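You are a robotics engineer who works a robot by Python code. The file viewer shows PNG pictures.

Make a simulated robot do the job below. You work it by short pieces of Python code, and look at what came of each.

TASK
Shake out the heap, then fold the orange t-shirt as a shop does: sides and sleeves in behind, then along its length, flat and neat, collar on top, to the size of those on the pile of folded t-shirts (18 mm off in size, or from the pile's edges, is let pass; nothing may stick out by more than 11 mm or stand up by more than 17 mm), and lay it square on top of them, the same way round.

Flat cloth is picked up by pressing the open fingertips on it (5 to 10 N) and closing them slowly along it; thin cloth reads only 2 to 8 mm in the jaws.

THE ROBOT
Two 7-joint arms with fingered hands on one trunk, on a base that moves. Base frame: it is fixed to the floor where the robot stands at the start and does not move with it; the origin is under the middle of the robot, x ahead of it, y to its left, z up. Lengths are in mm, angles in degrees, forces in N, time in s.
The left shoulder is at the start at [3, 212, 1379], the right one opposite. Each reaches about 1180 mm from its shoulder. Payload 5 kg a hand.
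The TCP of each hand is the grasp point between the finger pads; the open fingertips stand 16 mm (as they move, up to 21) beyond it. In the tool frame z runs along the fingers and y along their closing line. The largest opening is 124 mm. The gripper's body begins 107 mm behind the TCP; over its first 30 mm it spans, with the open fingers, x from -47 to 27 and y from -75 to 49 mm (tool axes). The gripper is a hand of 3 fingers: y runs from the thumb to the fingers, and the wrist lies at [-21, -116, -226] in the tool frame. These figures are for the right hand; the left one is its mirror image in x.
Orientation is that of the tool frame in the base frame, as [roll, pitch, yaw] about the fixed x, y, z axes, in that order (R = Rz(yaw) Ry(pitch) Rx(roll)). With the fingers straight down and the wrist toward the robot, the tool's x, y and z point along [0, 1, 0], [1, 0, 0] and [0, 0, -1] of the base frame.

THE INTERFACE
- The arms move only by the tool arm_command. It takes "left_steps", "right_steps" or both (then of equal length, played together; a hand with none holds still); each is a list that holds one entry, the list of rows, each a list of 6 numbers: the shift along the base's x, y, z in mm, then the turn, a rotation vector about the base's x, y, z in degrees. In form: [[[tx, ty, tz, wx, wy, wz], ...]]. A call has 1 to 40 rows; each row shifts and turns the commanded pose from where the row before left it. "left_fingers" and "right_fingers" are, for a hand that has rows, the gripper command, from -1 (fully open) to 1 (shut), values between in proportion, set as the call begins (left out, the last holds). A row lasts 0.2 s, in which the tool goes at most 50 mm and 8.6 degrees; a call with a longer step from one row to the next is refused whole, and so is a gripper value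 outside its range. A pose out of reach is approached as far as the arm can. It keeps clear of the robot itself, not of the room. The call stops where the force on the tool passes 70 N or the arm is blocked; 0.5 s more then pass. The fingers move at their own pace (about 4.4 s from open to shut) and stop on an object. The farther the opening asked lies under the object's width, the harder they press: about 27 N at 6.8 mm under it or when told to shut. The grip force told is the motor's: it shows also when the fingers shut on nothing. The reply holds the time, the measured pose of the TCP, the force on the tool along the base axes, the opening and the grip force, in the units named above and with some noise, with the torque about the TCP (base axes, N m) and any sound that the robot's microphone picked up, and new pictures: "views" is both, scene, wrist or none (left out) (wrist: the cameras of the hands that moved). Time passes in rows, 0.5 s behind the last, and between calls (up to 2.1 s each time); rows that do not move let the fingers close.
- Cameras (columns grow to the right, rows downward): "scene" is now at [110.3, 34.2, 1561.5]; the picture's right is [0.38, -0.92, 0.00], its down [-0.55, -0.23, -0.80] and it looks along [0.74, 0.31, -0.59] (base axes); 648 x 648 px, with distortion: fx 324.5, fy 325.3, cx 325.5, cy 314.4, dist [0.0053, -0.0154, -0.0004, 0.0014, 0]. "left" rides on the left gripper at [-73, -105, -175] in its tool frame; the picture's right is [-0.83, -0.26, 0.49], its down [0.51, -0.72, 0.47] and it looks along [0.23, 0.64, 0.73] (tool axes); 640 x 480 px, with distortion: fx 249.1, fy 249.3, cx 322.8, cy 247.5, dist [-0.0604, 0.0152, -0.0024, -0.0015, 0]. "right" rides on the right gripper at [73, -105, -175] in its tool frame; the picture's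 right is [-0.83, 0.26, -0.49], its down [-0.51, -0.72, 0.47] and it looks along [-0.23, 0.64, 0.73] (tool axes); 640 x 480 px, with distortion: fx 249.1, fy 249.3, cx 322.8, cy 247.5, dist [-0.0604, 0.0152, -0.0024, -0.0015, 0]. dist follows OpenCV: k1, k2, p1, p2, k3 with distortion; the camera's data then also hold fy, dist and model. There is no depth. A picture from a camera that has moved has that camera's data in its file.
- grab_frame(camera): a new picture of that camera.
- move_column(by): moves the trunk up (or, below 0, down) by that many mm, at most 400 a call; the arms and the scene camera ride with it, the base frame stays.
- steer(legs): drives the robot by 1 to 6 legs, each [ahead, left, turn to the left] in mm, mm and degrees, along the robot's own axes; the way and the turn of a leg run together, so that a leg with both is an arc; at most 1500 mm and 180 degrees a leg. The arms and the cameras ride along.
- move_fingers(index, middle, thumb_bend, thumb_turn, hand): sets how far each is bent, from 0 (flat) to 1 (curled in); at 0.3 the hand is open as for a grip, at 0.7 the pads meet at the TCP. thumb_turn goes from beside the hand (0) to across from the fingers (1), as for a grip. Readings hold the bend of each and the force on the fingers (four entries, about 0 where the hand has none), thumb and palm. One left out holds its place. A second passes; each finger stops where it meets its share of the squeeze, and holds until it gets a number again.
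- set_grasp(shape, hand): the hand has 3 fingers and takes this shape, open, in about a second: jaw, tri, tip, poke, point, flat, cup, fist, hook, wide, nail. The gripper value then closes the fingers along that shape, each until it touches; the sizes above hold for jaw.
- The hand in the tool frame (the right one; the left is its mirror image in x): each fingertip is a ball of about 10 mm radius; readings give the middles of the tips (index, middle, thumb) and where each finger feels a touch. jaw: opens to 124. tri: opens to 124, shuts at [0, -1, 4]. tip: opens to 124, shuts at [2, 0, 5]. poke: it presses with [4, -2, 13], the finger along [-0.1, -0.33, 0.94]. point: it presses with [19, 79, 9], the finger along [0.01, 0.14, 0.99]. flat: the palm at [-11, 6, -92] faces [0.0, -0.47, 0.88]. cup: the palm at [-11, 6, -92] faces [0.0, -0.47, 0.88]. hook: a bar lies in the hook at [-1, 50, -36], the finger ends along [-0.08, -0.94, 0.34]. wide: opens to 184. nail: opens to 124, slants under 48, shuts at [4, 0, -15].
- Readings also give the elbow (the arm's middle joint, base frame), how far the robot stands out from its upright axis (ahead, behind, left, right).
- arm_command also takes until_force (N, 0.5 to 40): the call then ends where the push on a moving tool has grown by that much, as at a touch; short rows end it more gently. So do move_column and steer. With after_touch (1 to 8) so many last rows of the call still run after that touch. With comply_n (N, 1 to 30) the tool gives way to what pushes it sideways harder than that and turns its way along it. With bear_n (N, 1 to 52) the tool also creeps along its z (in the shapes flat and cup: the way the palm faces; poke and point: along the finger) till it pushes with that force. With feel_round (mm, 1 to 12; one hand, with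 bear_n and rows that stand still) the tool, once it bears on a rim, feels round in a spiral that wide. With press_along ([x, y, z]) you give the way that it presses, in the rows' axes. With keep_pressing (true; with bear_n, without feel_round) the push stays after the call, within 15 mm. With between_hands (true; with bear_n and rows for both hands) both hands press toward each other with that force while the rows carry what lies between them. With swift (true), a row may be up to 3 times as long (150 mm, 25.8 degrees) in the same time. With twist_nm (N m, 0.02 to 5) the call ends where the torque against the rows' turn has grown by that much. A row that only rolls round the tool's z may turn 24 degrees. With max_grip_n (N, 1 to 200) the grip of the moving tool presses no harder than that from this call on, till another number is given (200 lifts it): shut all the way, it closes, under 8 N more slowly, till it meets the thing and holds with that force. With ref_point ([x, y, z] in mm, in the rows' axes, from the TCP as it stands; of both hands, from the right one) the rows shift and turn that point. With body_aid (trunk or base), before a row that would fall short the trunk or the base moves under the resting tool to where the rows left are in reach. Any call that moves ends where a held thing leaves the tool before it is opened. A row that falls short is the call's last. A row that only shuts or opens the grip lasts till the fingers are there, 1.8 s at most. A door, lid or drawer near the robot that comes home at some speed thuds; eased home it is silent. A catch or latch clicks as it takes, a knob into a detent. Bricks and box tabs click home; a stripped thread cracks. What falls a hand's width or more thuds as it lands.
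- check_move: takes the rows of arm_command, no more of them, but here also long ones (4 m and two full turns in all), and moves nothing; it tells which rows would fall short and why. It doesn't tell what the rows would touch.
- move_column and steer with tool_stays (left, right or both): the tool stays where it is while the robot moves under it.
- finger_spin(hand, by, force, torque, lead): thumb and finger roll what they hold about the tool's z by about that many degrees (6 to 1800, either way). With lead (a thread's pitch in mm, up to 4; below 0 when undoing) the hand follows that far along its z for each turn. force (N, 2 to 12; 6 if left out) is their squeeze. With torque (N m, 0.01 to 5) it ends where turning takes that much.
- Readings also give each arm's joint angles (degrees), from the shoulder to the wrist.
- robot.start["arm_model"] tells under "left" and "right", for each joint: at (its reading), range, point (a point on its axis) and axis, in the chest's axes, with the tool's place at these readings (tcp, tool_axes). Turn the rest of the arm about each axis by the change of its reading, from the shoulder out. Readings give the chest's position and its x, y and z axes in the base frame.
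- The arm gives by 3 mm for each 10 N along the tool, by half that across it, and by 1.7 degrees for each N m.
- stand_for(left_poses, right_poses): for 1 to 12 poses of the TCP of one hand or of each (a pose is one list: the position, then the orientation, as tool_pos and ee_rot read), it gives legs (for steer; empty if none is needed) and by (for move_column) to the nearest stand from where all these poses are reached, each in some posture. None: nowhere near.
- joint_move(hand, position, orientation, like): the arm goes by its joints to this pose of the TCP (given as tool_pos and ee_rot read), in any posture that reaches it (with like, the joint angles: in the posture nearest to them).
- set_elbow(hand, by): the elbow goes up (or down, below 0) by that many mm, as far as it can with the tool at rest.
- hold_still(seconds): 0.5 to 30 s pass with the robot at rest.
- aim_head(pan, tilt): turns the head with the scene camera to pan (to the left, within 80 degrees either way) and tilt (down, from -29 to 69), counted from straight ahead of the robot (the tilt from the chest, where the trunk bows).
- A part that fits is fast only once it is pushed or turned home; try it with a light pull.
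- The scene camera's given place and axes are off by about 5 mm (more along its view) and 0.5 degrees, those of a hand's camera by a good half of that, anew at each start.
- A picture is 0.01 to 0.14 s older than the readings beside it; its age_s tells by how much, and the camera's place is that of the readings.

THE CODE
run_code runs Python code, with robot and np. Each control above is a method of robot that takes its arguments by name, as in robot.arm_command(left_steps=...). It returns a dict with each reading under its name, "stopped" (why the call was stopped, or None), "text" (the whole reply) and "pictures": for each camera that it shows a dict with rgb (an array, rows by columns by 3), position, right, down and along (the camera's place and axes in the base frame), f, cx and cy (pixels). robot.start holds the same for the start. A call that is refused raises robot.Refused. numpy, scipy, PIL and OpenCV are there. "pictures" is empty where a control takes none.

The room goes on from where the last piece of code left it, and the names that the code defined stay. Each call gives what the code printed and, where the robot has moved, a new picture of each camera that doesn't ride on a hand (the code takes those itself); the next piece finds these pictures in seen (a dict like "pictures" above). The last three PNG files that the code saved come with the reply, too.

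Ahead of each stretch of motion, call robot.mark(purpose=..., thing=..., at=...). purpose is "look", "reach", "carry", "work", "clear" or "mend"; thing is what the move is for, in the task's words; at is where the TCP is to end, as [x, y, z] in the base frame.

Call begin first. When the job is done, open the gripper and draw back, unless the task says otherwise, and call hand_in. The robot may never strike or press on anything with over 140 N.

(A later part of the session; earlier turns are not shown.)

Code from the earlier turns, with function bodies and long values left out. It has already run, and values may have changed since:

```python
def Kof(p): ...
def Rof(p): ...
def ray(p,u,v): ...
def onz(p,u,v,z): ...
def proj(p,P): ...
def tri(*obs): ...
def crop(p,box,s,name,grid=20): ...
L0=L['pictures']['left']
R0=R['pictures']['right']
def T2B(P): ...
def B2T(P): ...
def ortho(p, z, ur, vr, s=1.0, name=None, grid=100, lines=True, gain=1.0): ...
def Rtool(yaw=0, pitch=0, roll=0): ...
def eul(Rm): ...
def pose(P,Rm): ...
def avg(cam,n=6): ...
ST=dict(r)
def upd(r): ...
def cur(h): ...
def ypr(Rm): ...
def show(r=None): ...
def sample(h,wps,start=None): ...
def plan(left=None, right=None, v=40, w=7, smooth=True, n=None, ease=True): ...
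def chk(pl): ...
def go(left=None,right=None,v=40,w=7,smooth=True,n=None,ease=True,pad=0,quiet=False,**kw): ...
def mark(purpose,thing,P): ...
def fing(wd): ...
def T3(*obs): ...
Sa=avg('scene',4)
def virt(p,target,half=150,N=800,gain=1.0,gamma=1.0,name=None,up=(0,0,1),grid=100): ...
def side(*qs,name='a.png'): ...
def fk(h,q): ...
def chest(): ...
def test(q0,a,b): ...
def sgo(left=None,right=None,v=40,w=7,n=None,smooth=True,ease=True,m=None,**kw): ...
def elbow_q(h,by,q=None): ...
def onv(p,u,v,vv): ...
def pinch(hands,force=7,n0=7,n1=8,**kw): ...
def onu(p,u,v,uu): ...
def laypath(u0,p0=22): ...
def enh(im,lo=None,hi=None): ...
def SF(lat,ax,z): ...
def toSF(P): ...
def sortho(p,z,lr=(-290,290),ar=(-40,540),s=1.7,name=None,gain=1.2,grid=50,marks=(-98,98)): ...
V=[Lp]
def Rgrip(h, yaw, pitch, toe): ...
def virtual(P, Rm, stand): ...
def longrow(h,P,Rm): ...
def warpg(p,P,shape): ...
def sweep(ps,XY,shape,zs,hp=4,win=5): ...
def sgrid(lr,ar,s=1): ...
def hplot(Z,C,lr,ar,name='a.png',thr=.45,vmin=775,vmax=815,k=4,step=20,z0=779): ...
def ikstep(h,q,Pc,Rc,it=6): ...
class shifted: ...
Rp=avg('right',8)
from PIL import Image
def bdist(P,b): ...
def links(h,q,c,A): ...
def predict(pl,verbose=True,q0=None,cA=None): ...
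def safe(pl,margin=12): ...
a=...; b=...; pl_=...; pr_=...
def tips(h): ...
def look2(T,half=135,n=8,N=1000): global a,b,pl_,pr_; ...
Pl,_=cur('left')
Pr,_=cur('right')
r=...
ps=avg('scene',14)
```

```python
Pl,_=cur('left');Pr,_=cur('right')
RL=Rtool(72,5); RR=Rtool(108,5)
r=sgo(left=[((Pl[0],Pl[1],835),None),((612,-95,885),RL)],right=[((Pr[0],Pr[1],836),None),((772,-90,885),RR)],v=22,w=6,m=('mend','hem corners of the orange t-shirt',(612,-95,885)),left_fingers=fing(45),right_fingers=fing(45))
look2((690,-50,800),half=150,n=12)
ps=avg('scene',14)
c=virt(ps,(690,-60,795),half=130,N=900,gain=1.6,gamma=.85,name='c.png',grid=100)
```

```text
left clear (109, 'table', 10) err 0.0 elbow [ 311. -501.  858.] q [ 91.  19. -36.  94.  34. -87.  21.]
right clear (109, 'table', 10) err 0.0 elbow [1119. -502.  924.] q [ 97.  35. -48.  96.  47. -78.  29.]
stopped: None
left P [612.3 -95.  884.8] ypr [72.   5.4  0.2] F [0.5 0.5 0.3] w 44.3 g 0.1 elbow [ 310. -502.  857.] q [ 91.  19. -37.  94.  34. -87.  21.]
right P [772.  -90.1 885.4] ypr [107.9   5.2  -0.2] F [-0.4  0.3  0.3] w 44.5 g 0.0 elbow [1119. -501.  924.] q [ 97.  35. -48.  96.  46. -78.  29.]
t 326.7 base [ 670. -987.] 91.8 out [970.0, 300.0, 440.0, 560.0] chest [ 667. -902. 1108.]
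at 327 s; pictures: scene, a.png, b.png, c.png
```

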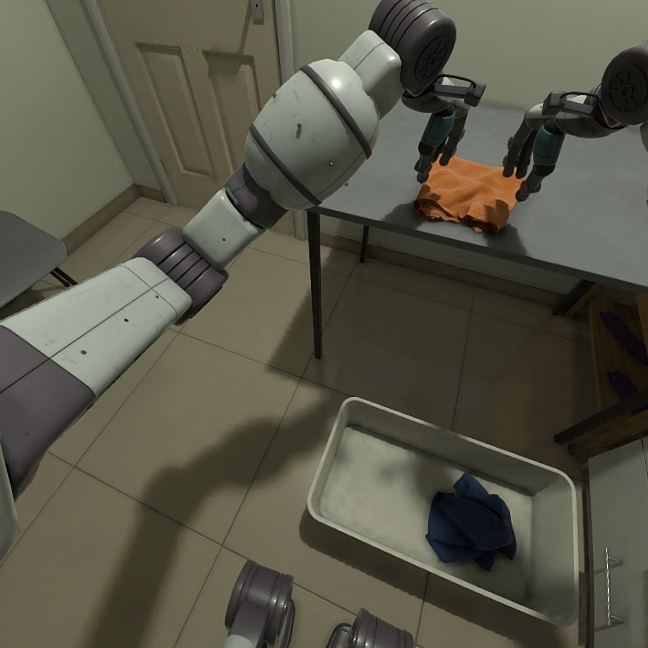

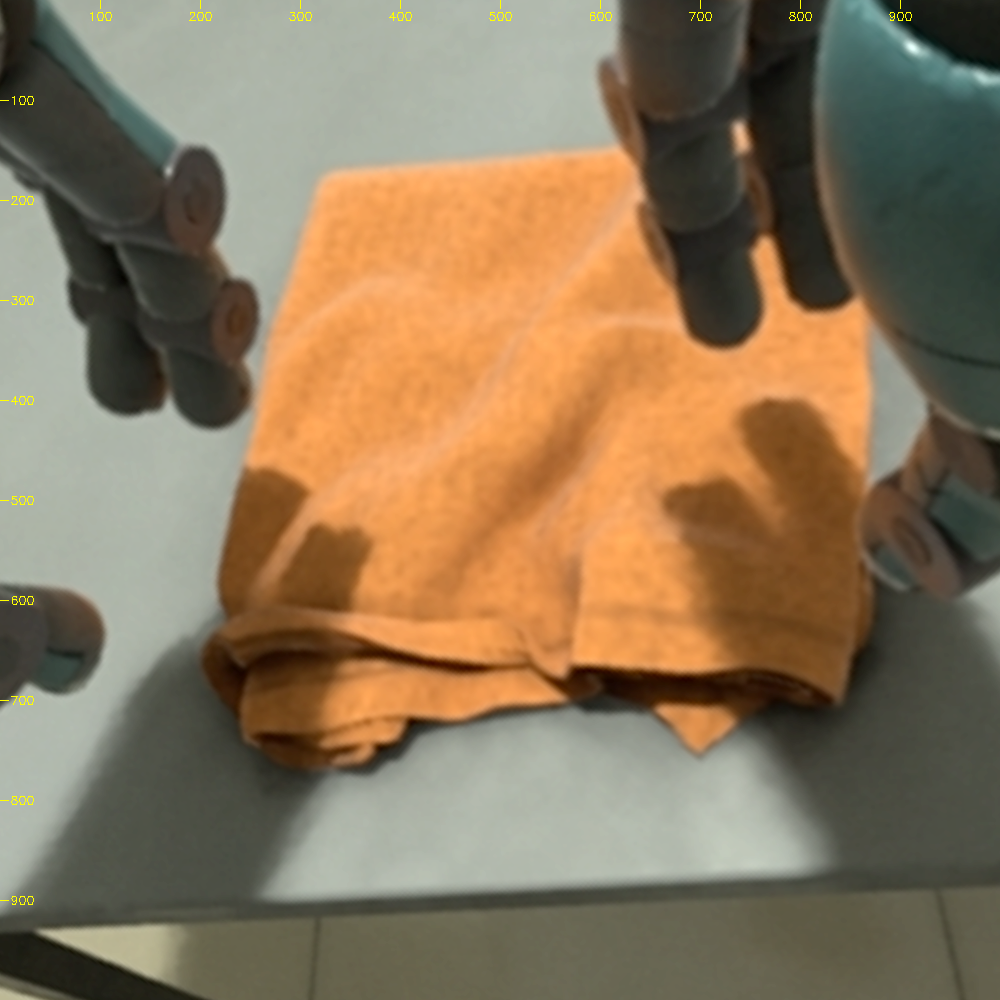

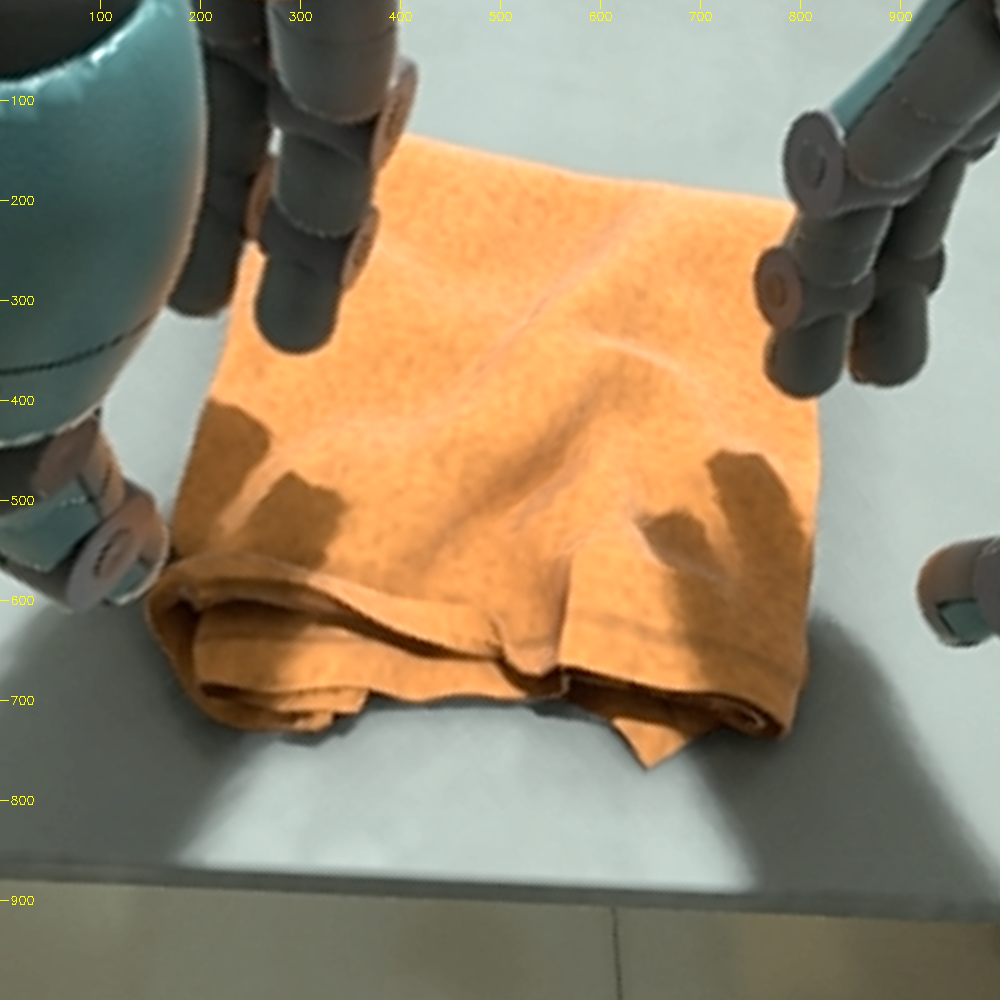

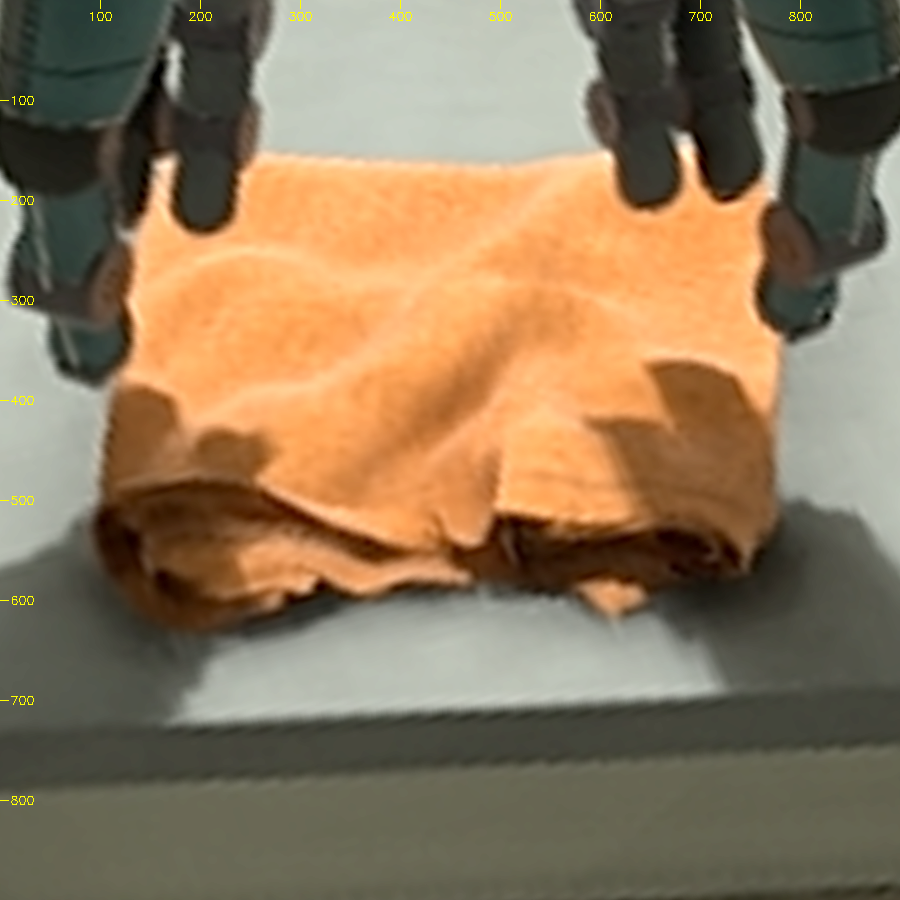

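```python
cands=[]
def walk(nm,o,d=0):
    if isinstance(o,dict) and 'rgb' in o and 'position' in o:
        try:
            P=T2B((1477,-30,833));uv=proj(o,P[None])[0];H,W=o['rgb'].shape[:2]
            dd=P-np.array(o['position'])
            if 0<uv[0]<W and 0<uv[1]<H and dd@np.array(o['along'])>0:
                col=o['rgb'][int(uv[1]),int(uv[0])]
                cands.append((round(np.linalg.norm(dd)),nm,(H,W),uv.round(),col,B2T(np.array(o['position'])).round()))
        except Exception as e: pass
    elif d<3 and isinstance(o,dict):
        for k,v in list(o.items()): walk(f'{nm}[{k!r}]',v,d+1)
    elif d<3 and isinstance(o,(list,tuple)) and len(o)<60:
        for k,v in enumerate(o): walk(f'{nm}[{k}]',v,d+1)
for k,v in list(globals().items()):
    if not k.startswith('_') and k!='cands': walk(k,v)
for x in sorted(cands,key=lambda x:x[0])[:40]: print(x)
```

```text
(789, 'La', (480, 640), array([342.,   4.]), array([178, 167,  95], dtype=uint8), array([754., 242., 993.]))
(818, 'p', (480, 640), array([189., 217.]), array([141, 154, 143], dtype=uint8), array([ 743.,  187., 1121.]))
(818, 'Lp', (480, 640), array([189., 217.]), array([141, 154, 143], dtype=uint8), array([ 743.,  187., 1121.]))
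(818, 'V2', (480, 640), array([189., 217.]), array([141, 154, 143], dtype=uint8), array([ 743.,  187., 1121.]))
(878, 'R0', (480, 640), array([228.,  64.]), array([138, 123,  55], dtype=uint8), array([ 690., -126., 1211.]))
(880, 'V[0]', (480, 640), array([358.,  18.]), array([177, 165,  91], dtype=uint8), array([ 678.,  265., 1054.]))
(897, 'V1', (480, 640), array([205., 189.]), array([196, 202, 166], dtype=uint8), array([ 668.,  213., 1135.]))
(992, 'Rp', (480, 640), array([351.,  76.]), array([144, 130,  64], dtype=uint8), array([ 529., -138., 1105.]))
(1024, 'L0', (480, 640), array([344., 109.]), array([172, 157,  77], dtype=uint8), array([ 638.,  342., 1286.]))
(1460, 'Sa', (648, 648), array([364., 306.]), array([148, 129,  55], dtype=uint8), array([ 218.,   32., 1570.]))
(1486, 'VS', (800, 800), array([670., 303.]), array([96, 59, 29], dtype=uint8), array([ 172., -125., 1537.]))
(1488, 'S', (648, 648), array([426., 165.]), array([153, 133,  59], dtype=uint8), array([ 167.,  -75., 1537.]))
(1544, 'S0', (648, 648), array([359., 268.]), array([153, 134,  60], dtype=uint8), array([ 115.,    0., 1562.]))
at 327 s; pictures: none, as the robot has not moved
```

```python
ims=[]
for p_ in (R0,Rp,L0,V[0]):
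    q=virt(p_,(1477,-30,825),half=170,N=640,gain=1.35,grid=10000);ims.append(q['im'])
Image.fromarray(np.vstack([np.hstack(ims[:2]),np.hstack(ims[2:])])).save('a.png')
ims=[]
for p_ in (R0,L0):
    ortho(p_,833,(1340,1620),(-190,140),s=2.6,name='t.png',grid=50,gain=1.35);ims.append(np.array(Image.open('t.png'))[...,:3])
Image.fromarray(np.hstack(ims)).save('b.png')
q=virt(Sa,(1477,-30,825),half=170,N=800,gain=1.35,grid=10000,name='c.png')
```

```text
at 327 s; pictures: t.png, b.png, c.png
```

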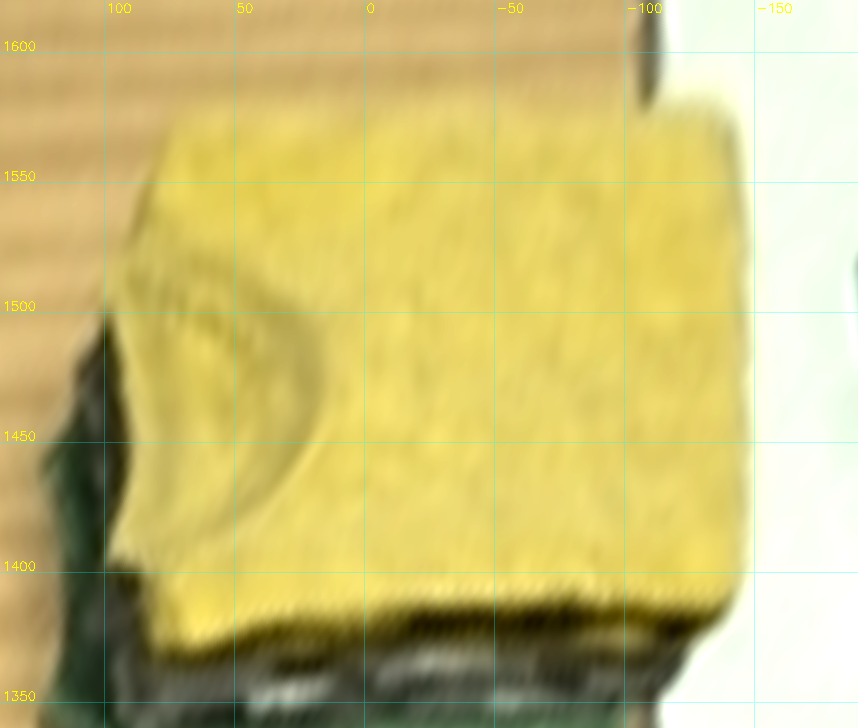

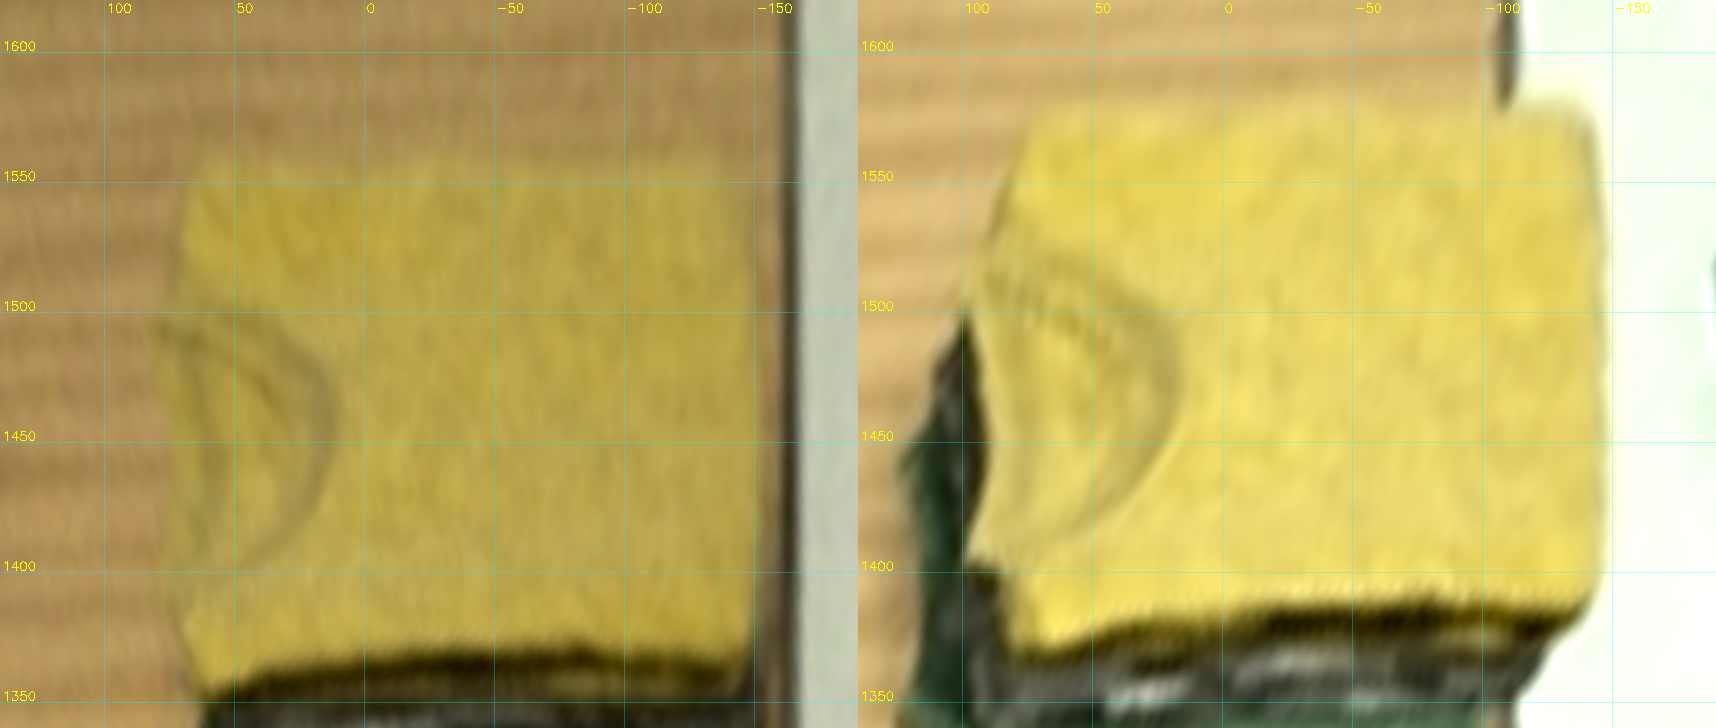

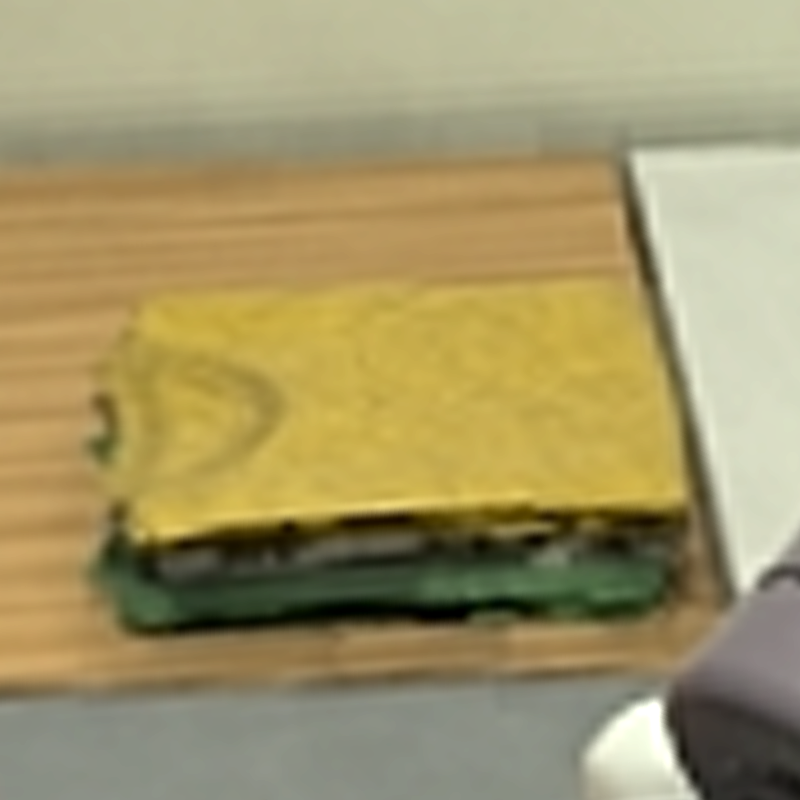

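```python
for nm,pa,pb in [('tip R',(700,752),(648,768)),('hem R',(843,703),(788,735)),('pleat',(572,668),(560,665)),('L inner',(243,732),(200,683)),('seam',(408,720),(368,690)),('cuff L',(203,660),(147,603))]:
    print(nm,T3((a,*pa),(b,*pb)))
print('fold',[B2T(onz(a,x,y,808)).round() for x,y in ((322,177),(450,163),(610,152))],[B2T(onz(b,x,y,808)).round() for x,y in ((410,135),(600,175),(790,203))])
print('fold scene',[B2T(onz(c,x,y,812)).round() for x,y in ((270,153),(500,165),(600,153))],'tip',B2T(onz(c,615,615,783)).round(),'edge',B2T(onz(c,450,708,779)).round())
```

```text
tip R (array([ 740.4, -118.3,  766. ]), [1.2, 1.2])
hem R (array([ 779. , -112.3,  780.7]), [2.1, 2.1])
pleat (array([ 708.4, -101.4,  792.6]), [1.8, 1.8])
L inner (array([ 611.4, -110.8,  785.9]), [0.7, 0.7])
seam (array([ 656.5, -104. ,  772.4]), [1.8, 1.8])
cuff L (array([592.4, -84.6, 781.1]), [0.0, 0.0])
fold [array([620., 108., 808.]), array([672., 104., 808.]), array([733.,  95., 808.])] [array([654., 110., 808.]), array([728., 103., 808.]), array([805., 104., 808.])]
fold scene [array([643., 102., 812.]), array([718.,  87., 812.]), array([752.,  94., 812.])] tip [ 730. -128.  783.] edge [ 682. -160.  779.]
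at 327 s; pictures: none, as the robot has not moved
```

```python
RL=Rtool(64,2); RR=Rtool(112,2)
L=[((648,30,865),RL),((655,64,835),None),((655,66,816),None),((657,80,815),None),((659,96,815),None)]
R=[((762,25,865),RR),((762,58,835),None),((762,60,816),None),((764,74,815),None),((766,90,815),None)]
r=sgo(left=L[:2],right=R[:2],v=35,w=6,m=('mend','hem flap of the orange t-shirt',(659,96,815)),left_fingers=fing(6),right_fingers=fing(6))
if r is not None:
    r=sgo(left=L[2:],right=R[2:],v=7,smooth=False,ease=False)
    look2((700,-10,800),half=160,n=10)
    ps=avg('scene',14)
    c=virt(ps,(690,-50,795),half=130,N=900,gain=1.6,gamma=.85,name='c.png',grid=100)
```

```text
left clear (120, 'table', 10) err 0.0 elbow [ 423. -437.  947.] q [104.   5. -39.  50.  41. -69.  -1.]
right clear (119, 'table', 10) err 0.0 elbow [1011. -440.  957.] q [105.  21. -50.  60.  51. -67.   8.]
stopped: None
left P [655.2  64.2 836.3] ypr [64.   1.7 -0.1] F [0.1 0.2 0.4] w 6.5 g 0.0 elbow [ 426. -436.  948.] q [104.   4. -38.  50.  40. -69.  -2.]
right P [761.9  58.1 835. ] ypr [112.    1.6   0.4] F [-0.6 -0.5  0.9] w 5.3 g 0.2 elbow [1010. -438.  958.] q [105.  21. -50.  60.  52. -67.   7.]
t 328.5 base [ 670. -987.] 91.8 out [1110.0, 300.0, 320.0, 450.0] chest [ 667. -902. 1107.]
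left clear (99, 'table', 10) err 0.0 elbow [ 462. -426.  980.] q [108.   0. -38.  35.  41. -63.  -8.]
right clear (99, 'table', 10) err 0.0 elbow [ 979. -428.  969.] q [107.  17. -50.  49.  53. -63.   2.]
stopped: None
left P [658.3  95.3 814.2] ypr [64.   1.7 -0.1] F [-0.   0.2  0.6] w 6.1 g 0.0 elbow [ 461. -427.  978.] q [108.   0. -37.  36.  41. -63.  -8.]
right P [766.   90.1 814.6] ypr [111.9   1.7   0.3] F [-0.1 -0.5  0.5] w 5.9 g 0.1 elbow [ 979. -428.  967.] q [107.  17. -50.  49.  53. -63.   1.]
t 330.9 base [ 670. -987.] 91.8 out [1140.0, 300.0, 290.0, 420.0] chest [ 667. -902. 1107.]
at 332 s; pictures: scene, a.png, b.png, c.png
```

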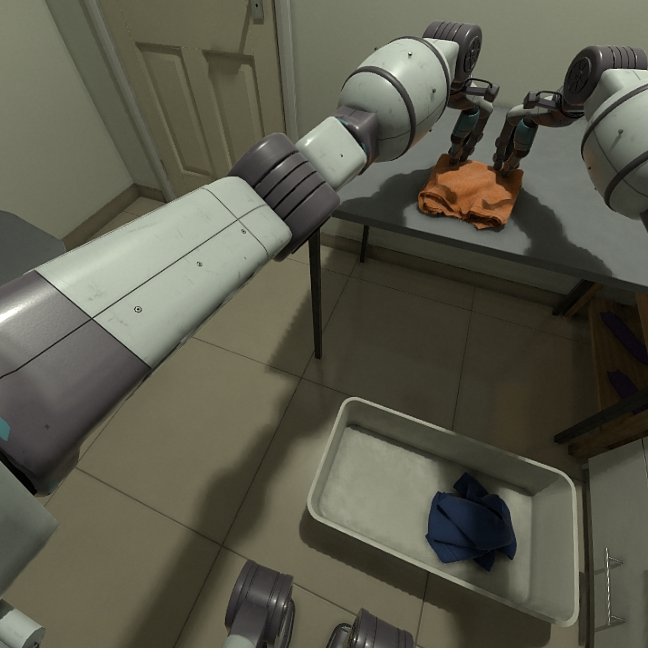

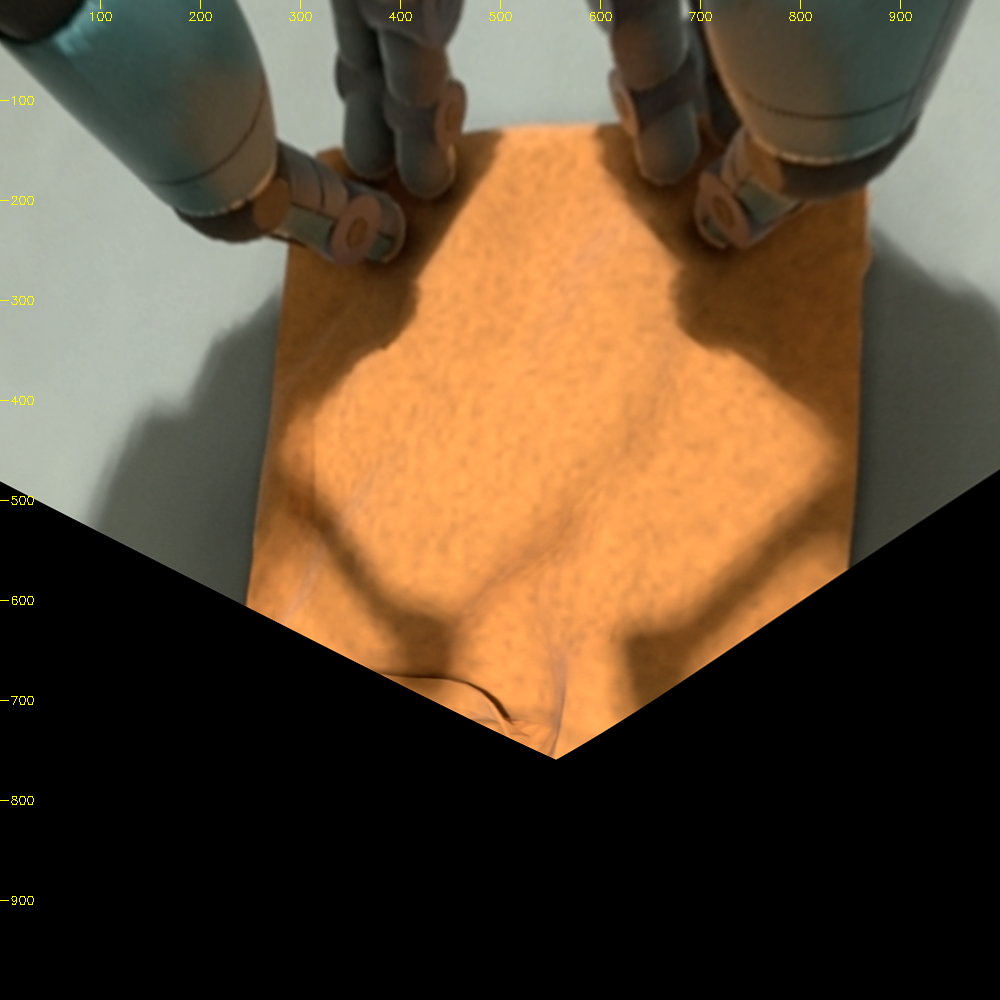

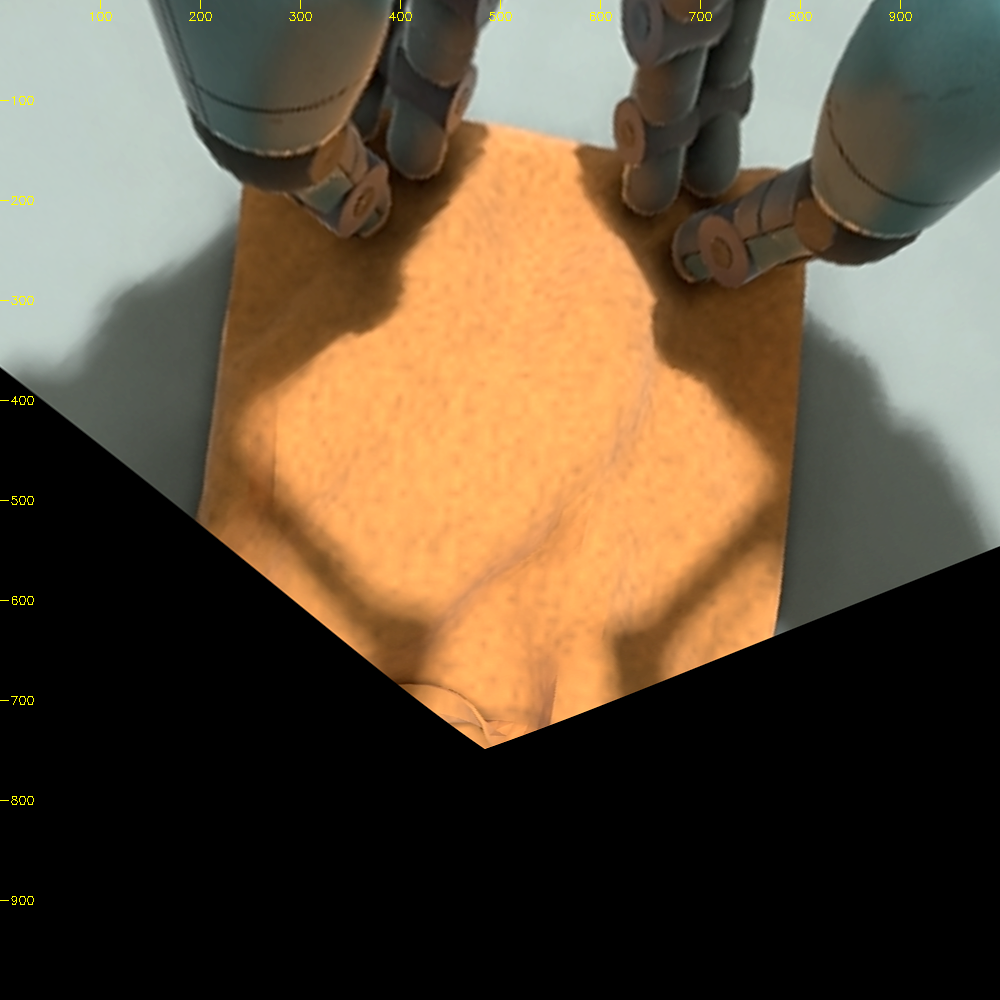

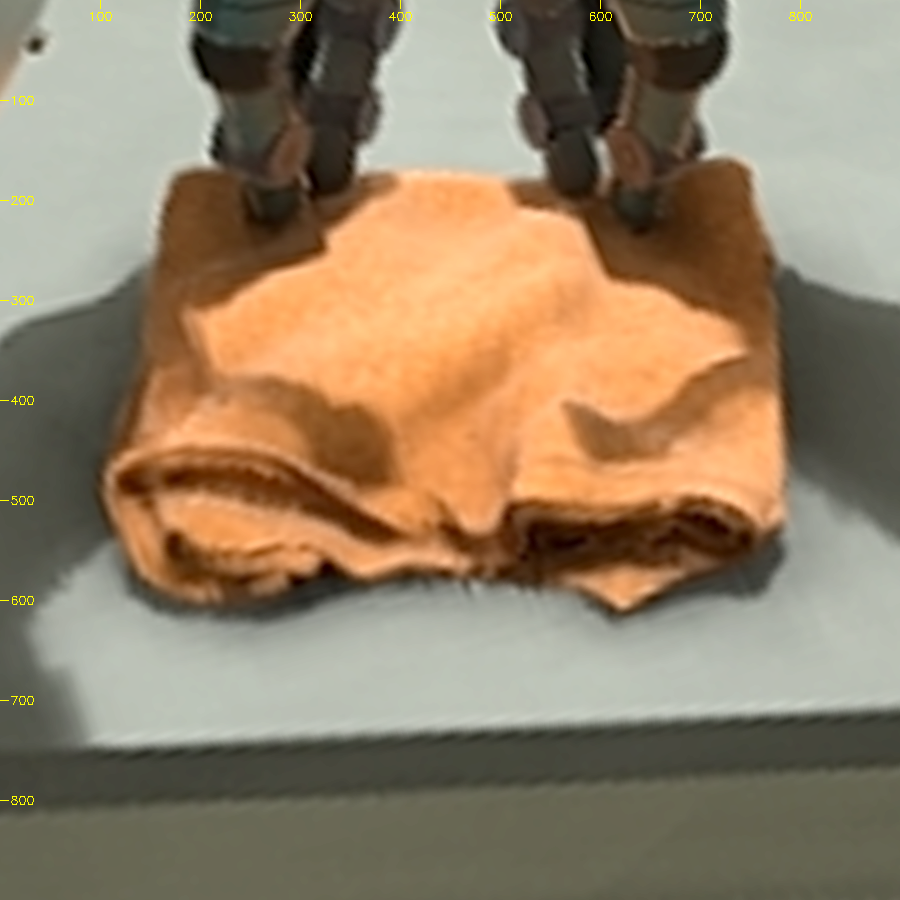

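```python
Pl,_=cur('left')
RL=Rtool(76,-6)
r=sgo(left=[((Pl[0],Pl[1]-3,842),None),((624,-35,852),RL)],v=28,w=6,m=('mend','turned hem corner of the orange t-shirt',(624,-35,852)))
look2((660,-60,800),half=120,n=12)
ps=avg('scene',14)
c=virt(ps,(660,-70,795),half=110,N=900,gain=1.6,gamma=.85,name='c.png',grid=100)
```

```text
left clear (112, 'table', 10) err 0.0 elbow [ 370. -461.  903.] q [ 98.  11. -39.  73.  35. -89.  19.]
stopped: None
left P [624.5 -35.  851.7] ypr [76.  -5.7 -0.2] F [0.4 0.4 0.4] w 6.3 g 0.1 elbow [ 367. -461.  902.] q [ 98.  12. -39.  73.  35. -88.  19.]
right P [766.5  90.  814.5] ypr [111.9   1.7   0.3] F [-0.4 -0.5  0.5] w 4.9 g 0.0 elbow [ 979. -428.  967.] q [107.  17. -50.  49.  52. -63.   2.]
t 334.0 base [ 670. -987.] 91.8 out [1140.0, 300.0, 380.0, 420.0] chest [ 667. -902. 1108.]
at 334 s; pictures: scene, a.png, b.png, c.png
```

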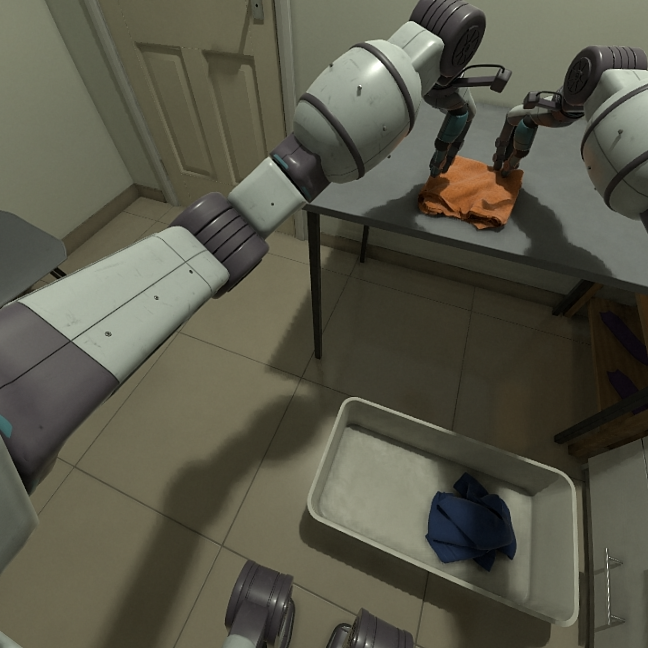

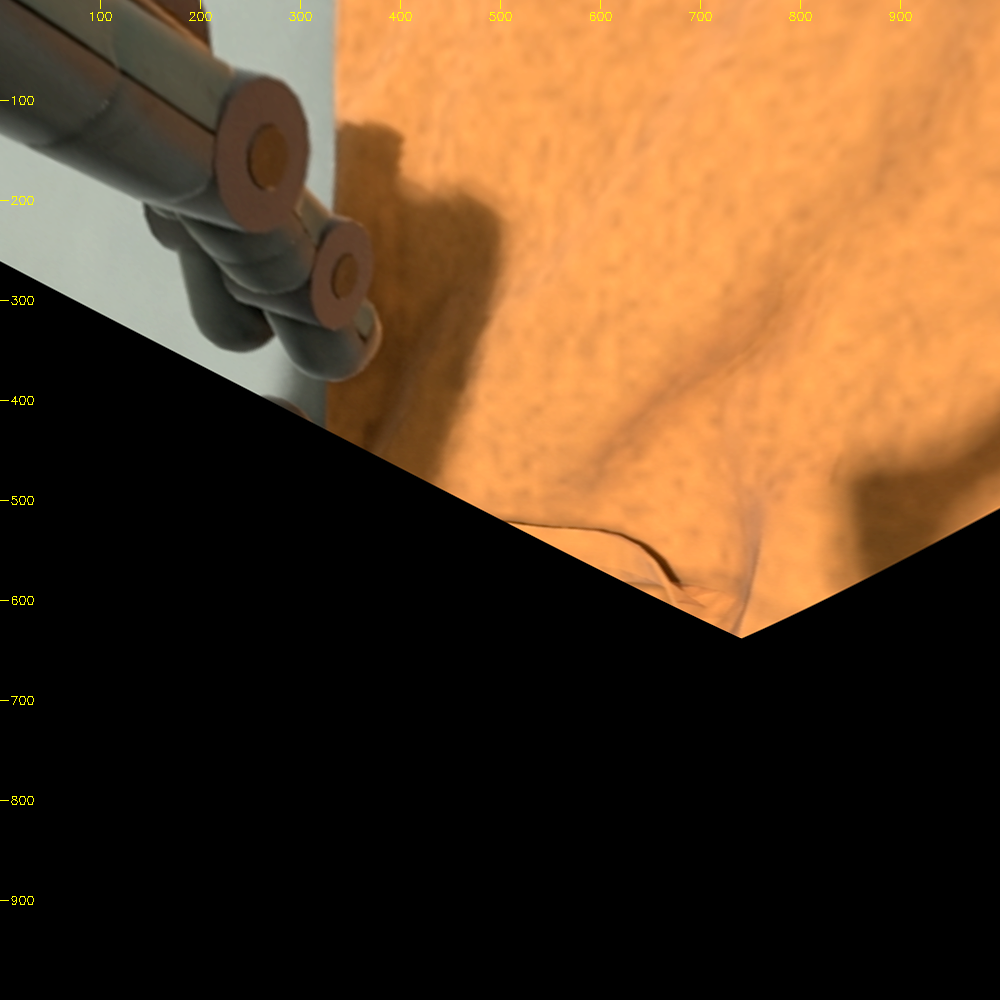

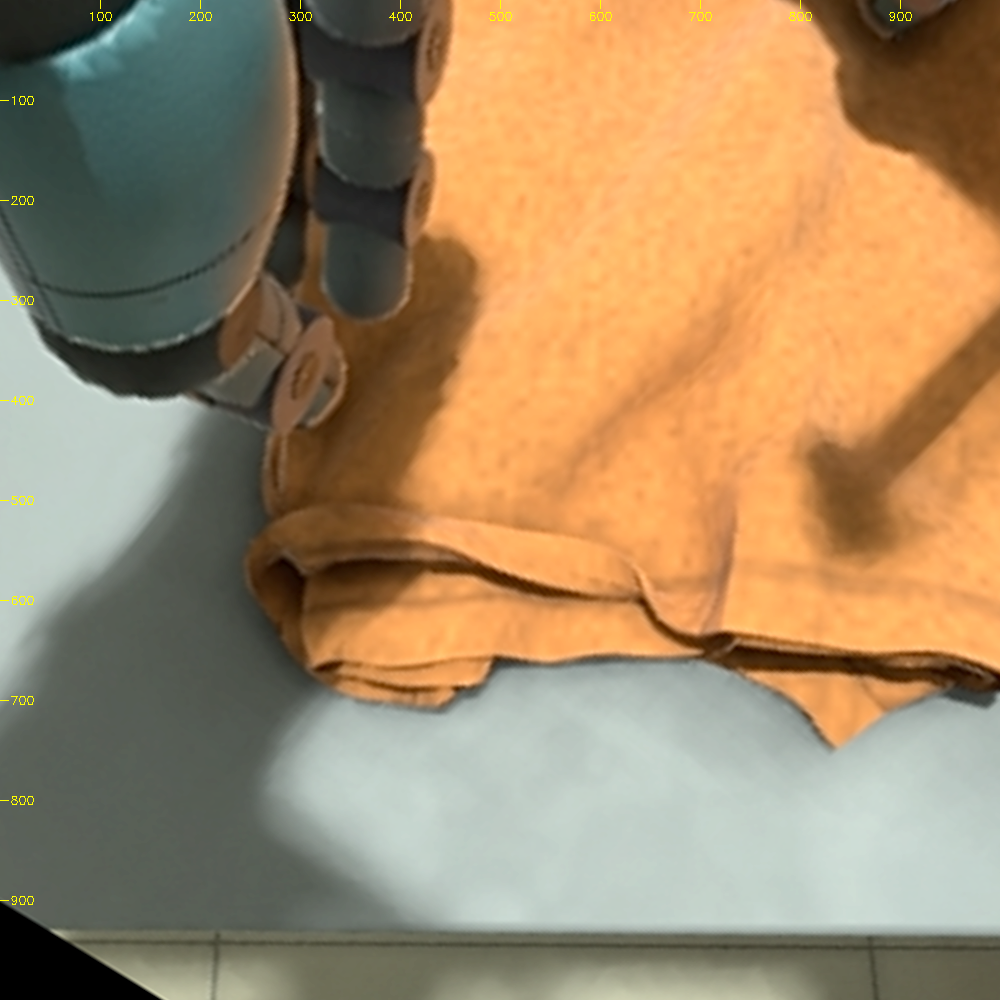

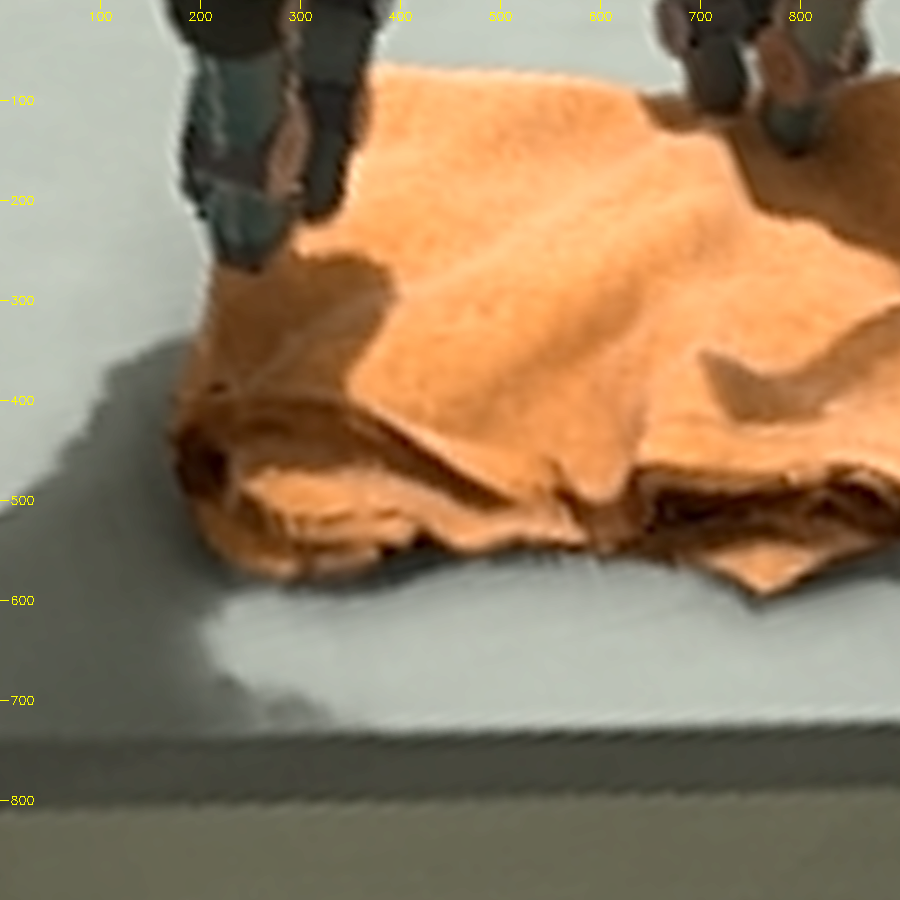

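```python
for nm,px,z in [('band edge',(340,505),816),('hinge',(345,548),814),('cuffL',(247,570),800),('inner corner',(310,668),800),('4th',(400,708),784),('shoulderL',(268,500),788),('tipR',(835,748),783),('edge',(500,932),779)]:
    print(nm,B2T(onz(b,*px,z)).round())
Pr,_=cur('right')
RL=Rtool(80,0)
r=sgo(left=[((622,-62,845),RL),((622,-62,836),None),((622,-62,817),None)],right=[((Pr[0],Pr[1],812),None),((Pr[0],Pr[1],810),None),((Pr[0],Pr[1],807),None)],v=9,w=4,m=('mend','left hem corner of the orange t-shirt',(622,-62,817)),left_fingers=fing(46))
print(tips('left'))
look2((660,-60,800),half=120,n=10)
ps=avg('scene',14)
c=virt(ps,(660,-70,795),half=110,N=900,gain=1.6,gamma=.85,name='c.png',grid=100)
```

```text
band edge [625. -66. 816.]
hinge [626. -75. 814.]
cuffL [600. -76. 800.]
inner corner [ 616. -100.  800.]
4th [ 635. -107.  784.]
shoulderL [600. -55. 788.]
tipR [ 738. -117.  783.]
edge [ 659. -158.  779.]
left clear (102, 'table', 10) err 0.0 elbow [ 341. -494.  854.] q [ 91.  15. -40.  84.  29. -86.  27.]
right clear (91, 'table', 10) err 0.0 elbow [ 978. -429.  964.] q [106.  17. -50.  49.  52. -62.   1.]
stopped: None
left P [621.5 -61.7 816.8] ypr [80.3 -0.4  0.1] F [0.3 0.5 0.3] w 44.6 g 0.0 elbow [ 341. -492.  856.] q [ 92.  15. -40.  84.  30. -86.  27.]
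right P [766.   89.3 809.2] ypr [111.9   1.8   0.2] F [-0.2 -0.4  3.6] w 4.9 g 0.1 elbow [ 978. -429.  964.] q [106.  17. -50.  49.  52. -63.   2.]
t 335.9 base [ 670. -987.] 91.8 out [1140.0, 300.0, 410.0, 420.0] chest [ 667. -902. 1107.]
[[634.9 -31.6 811.6]
 [611.2 -26.7 811.8]
 [615.9 -94.5 814.3]]
at 338 s; pictures: scene, a.png, b.png, c.png
```

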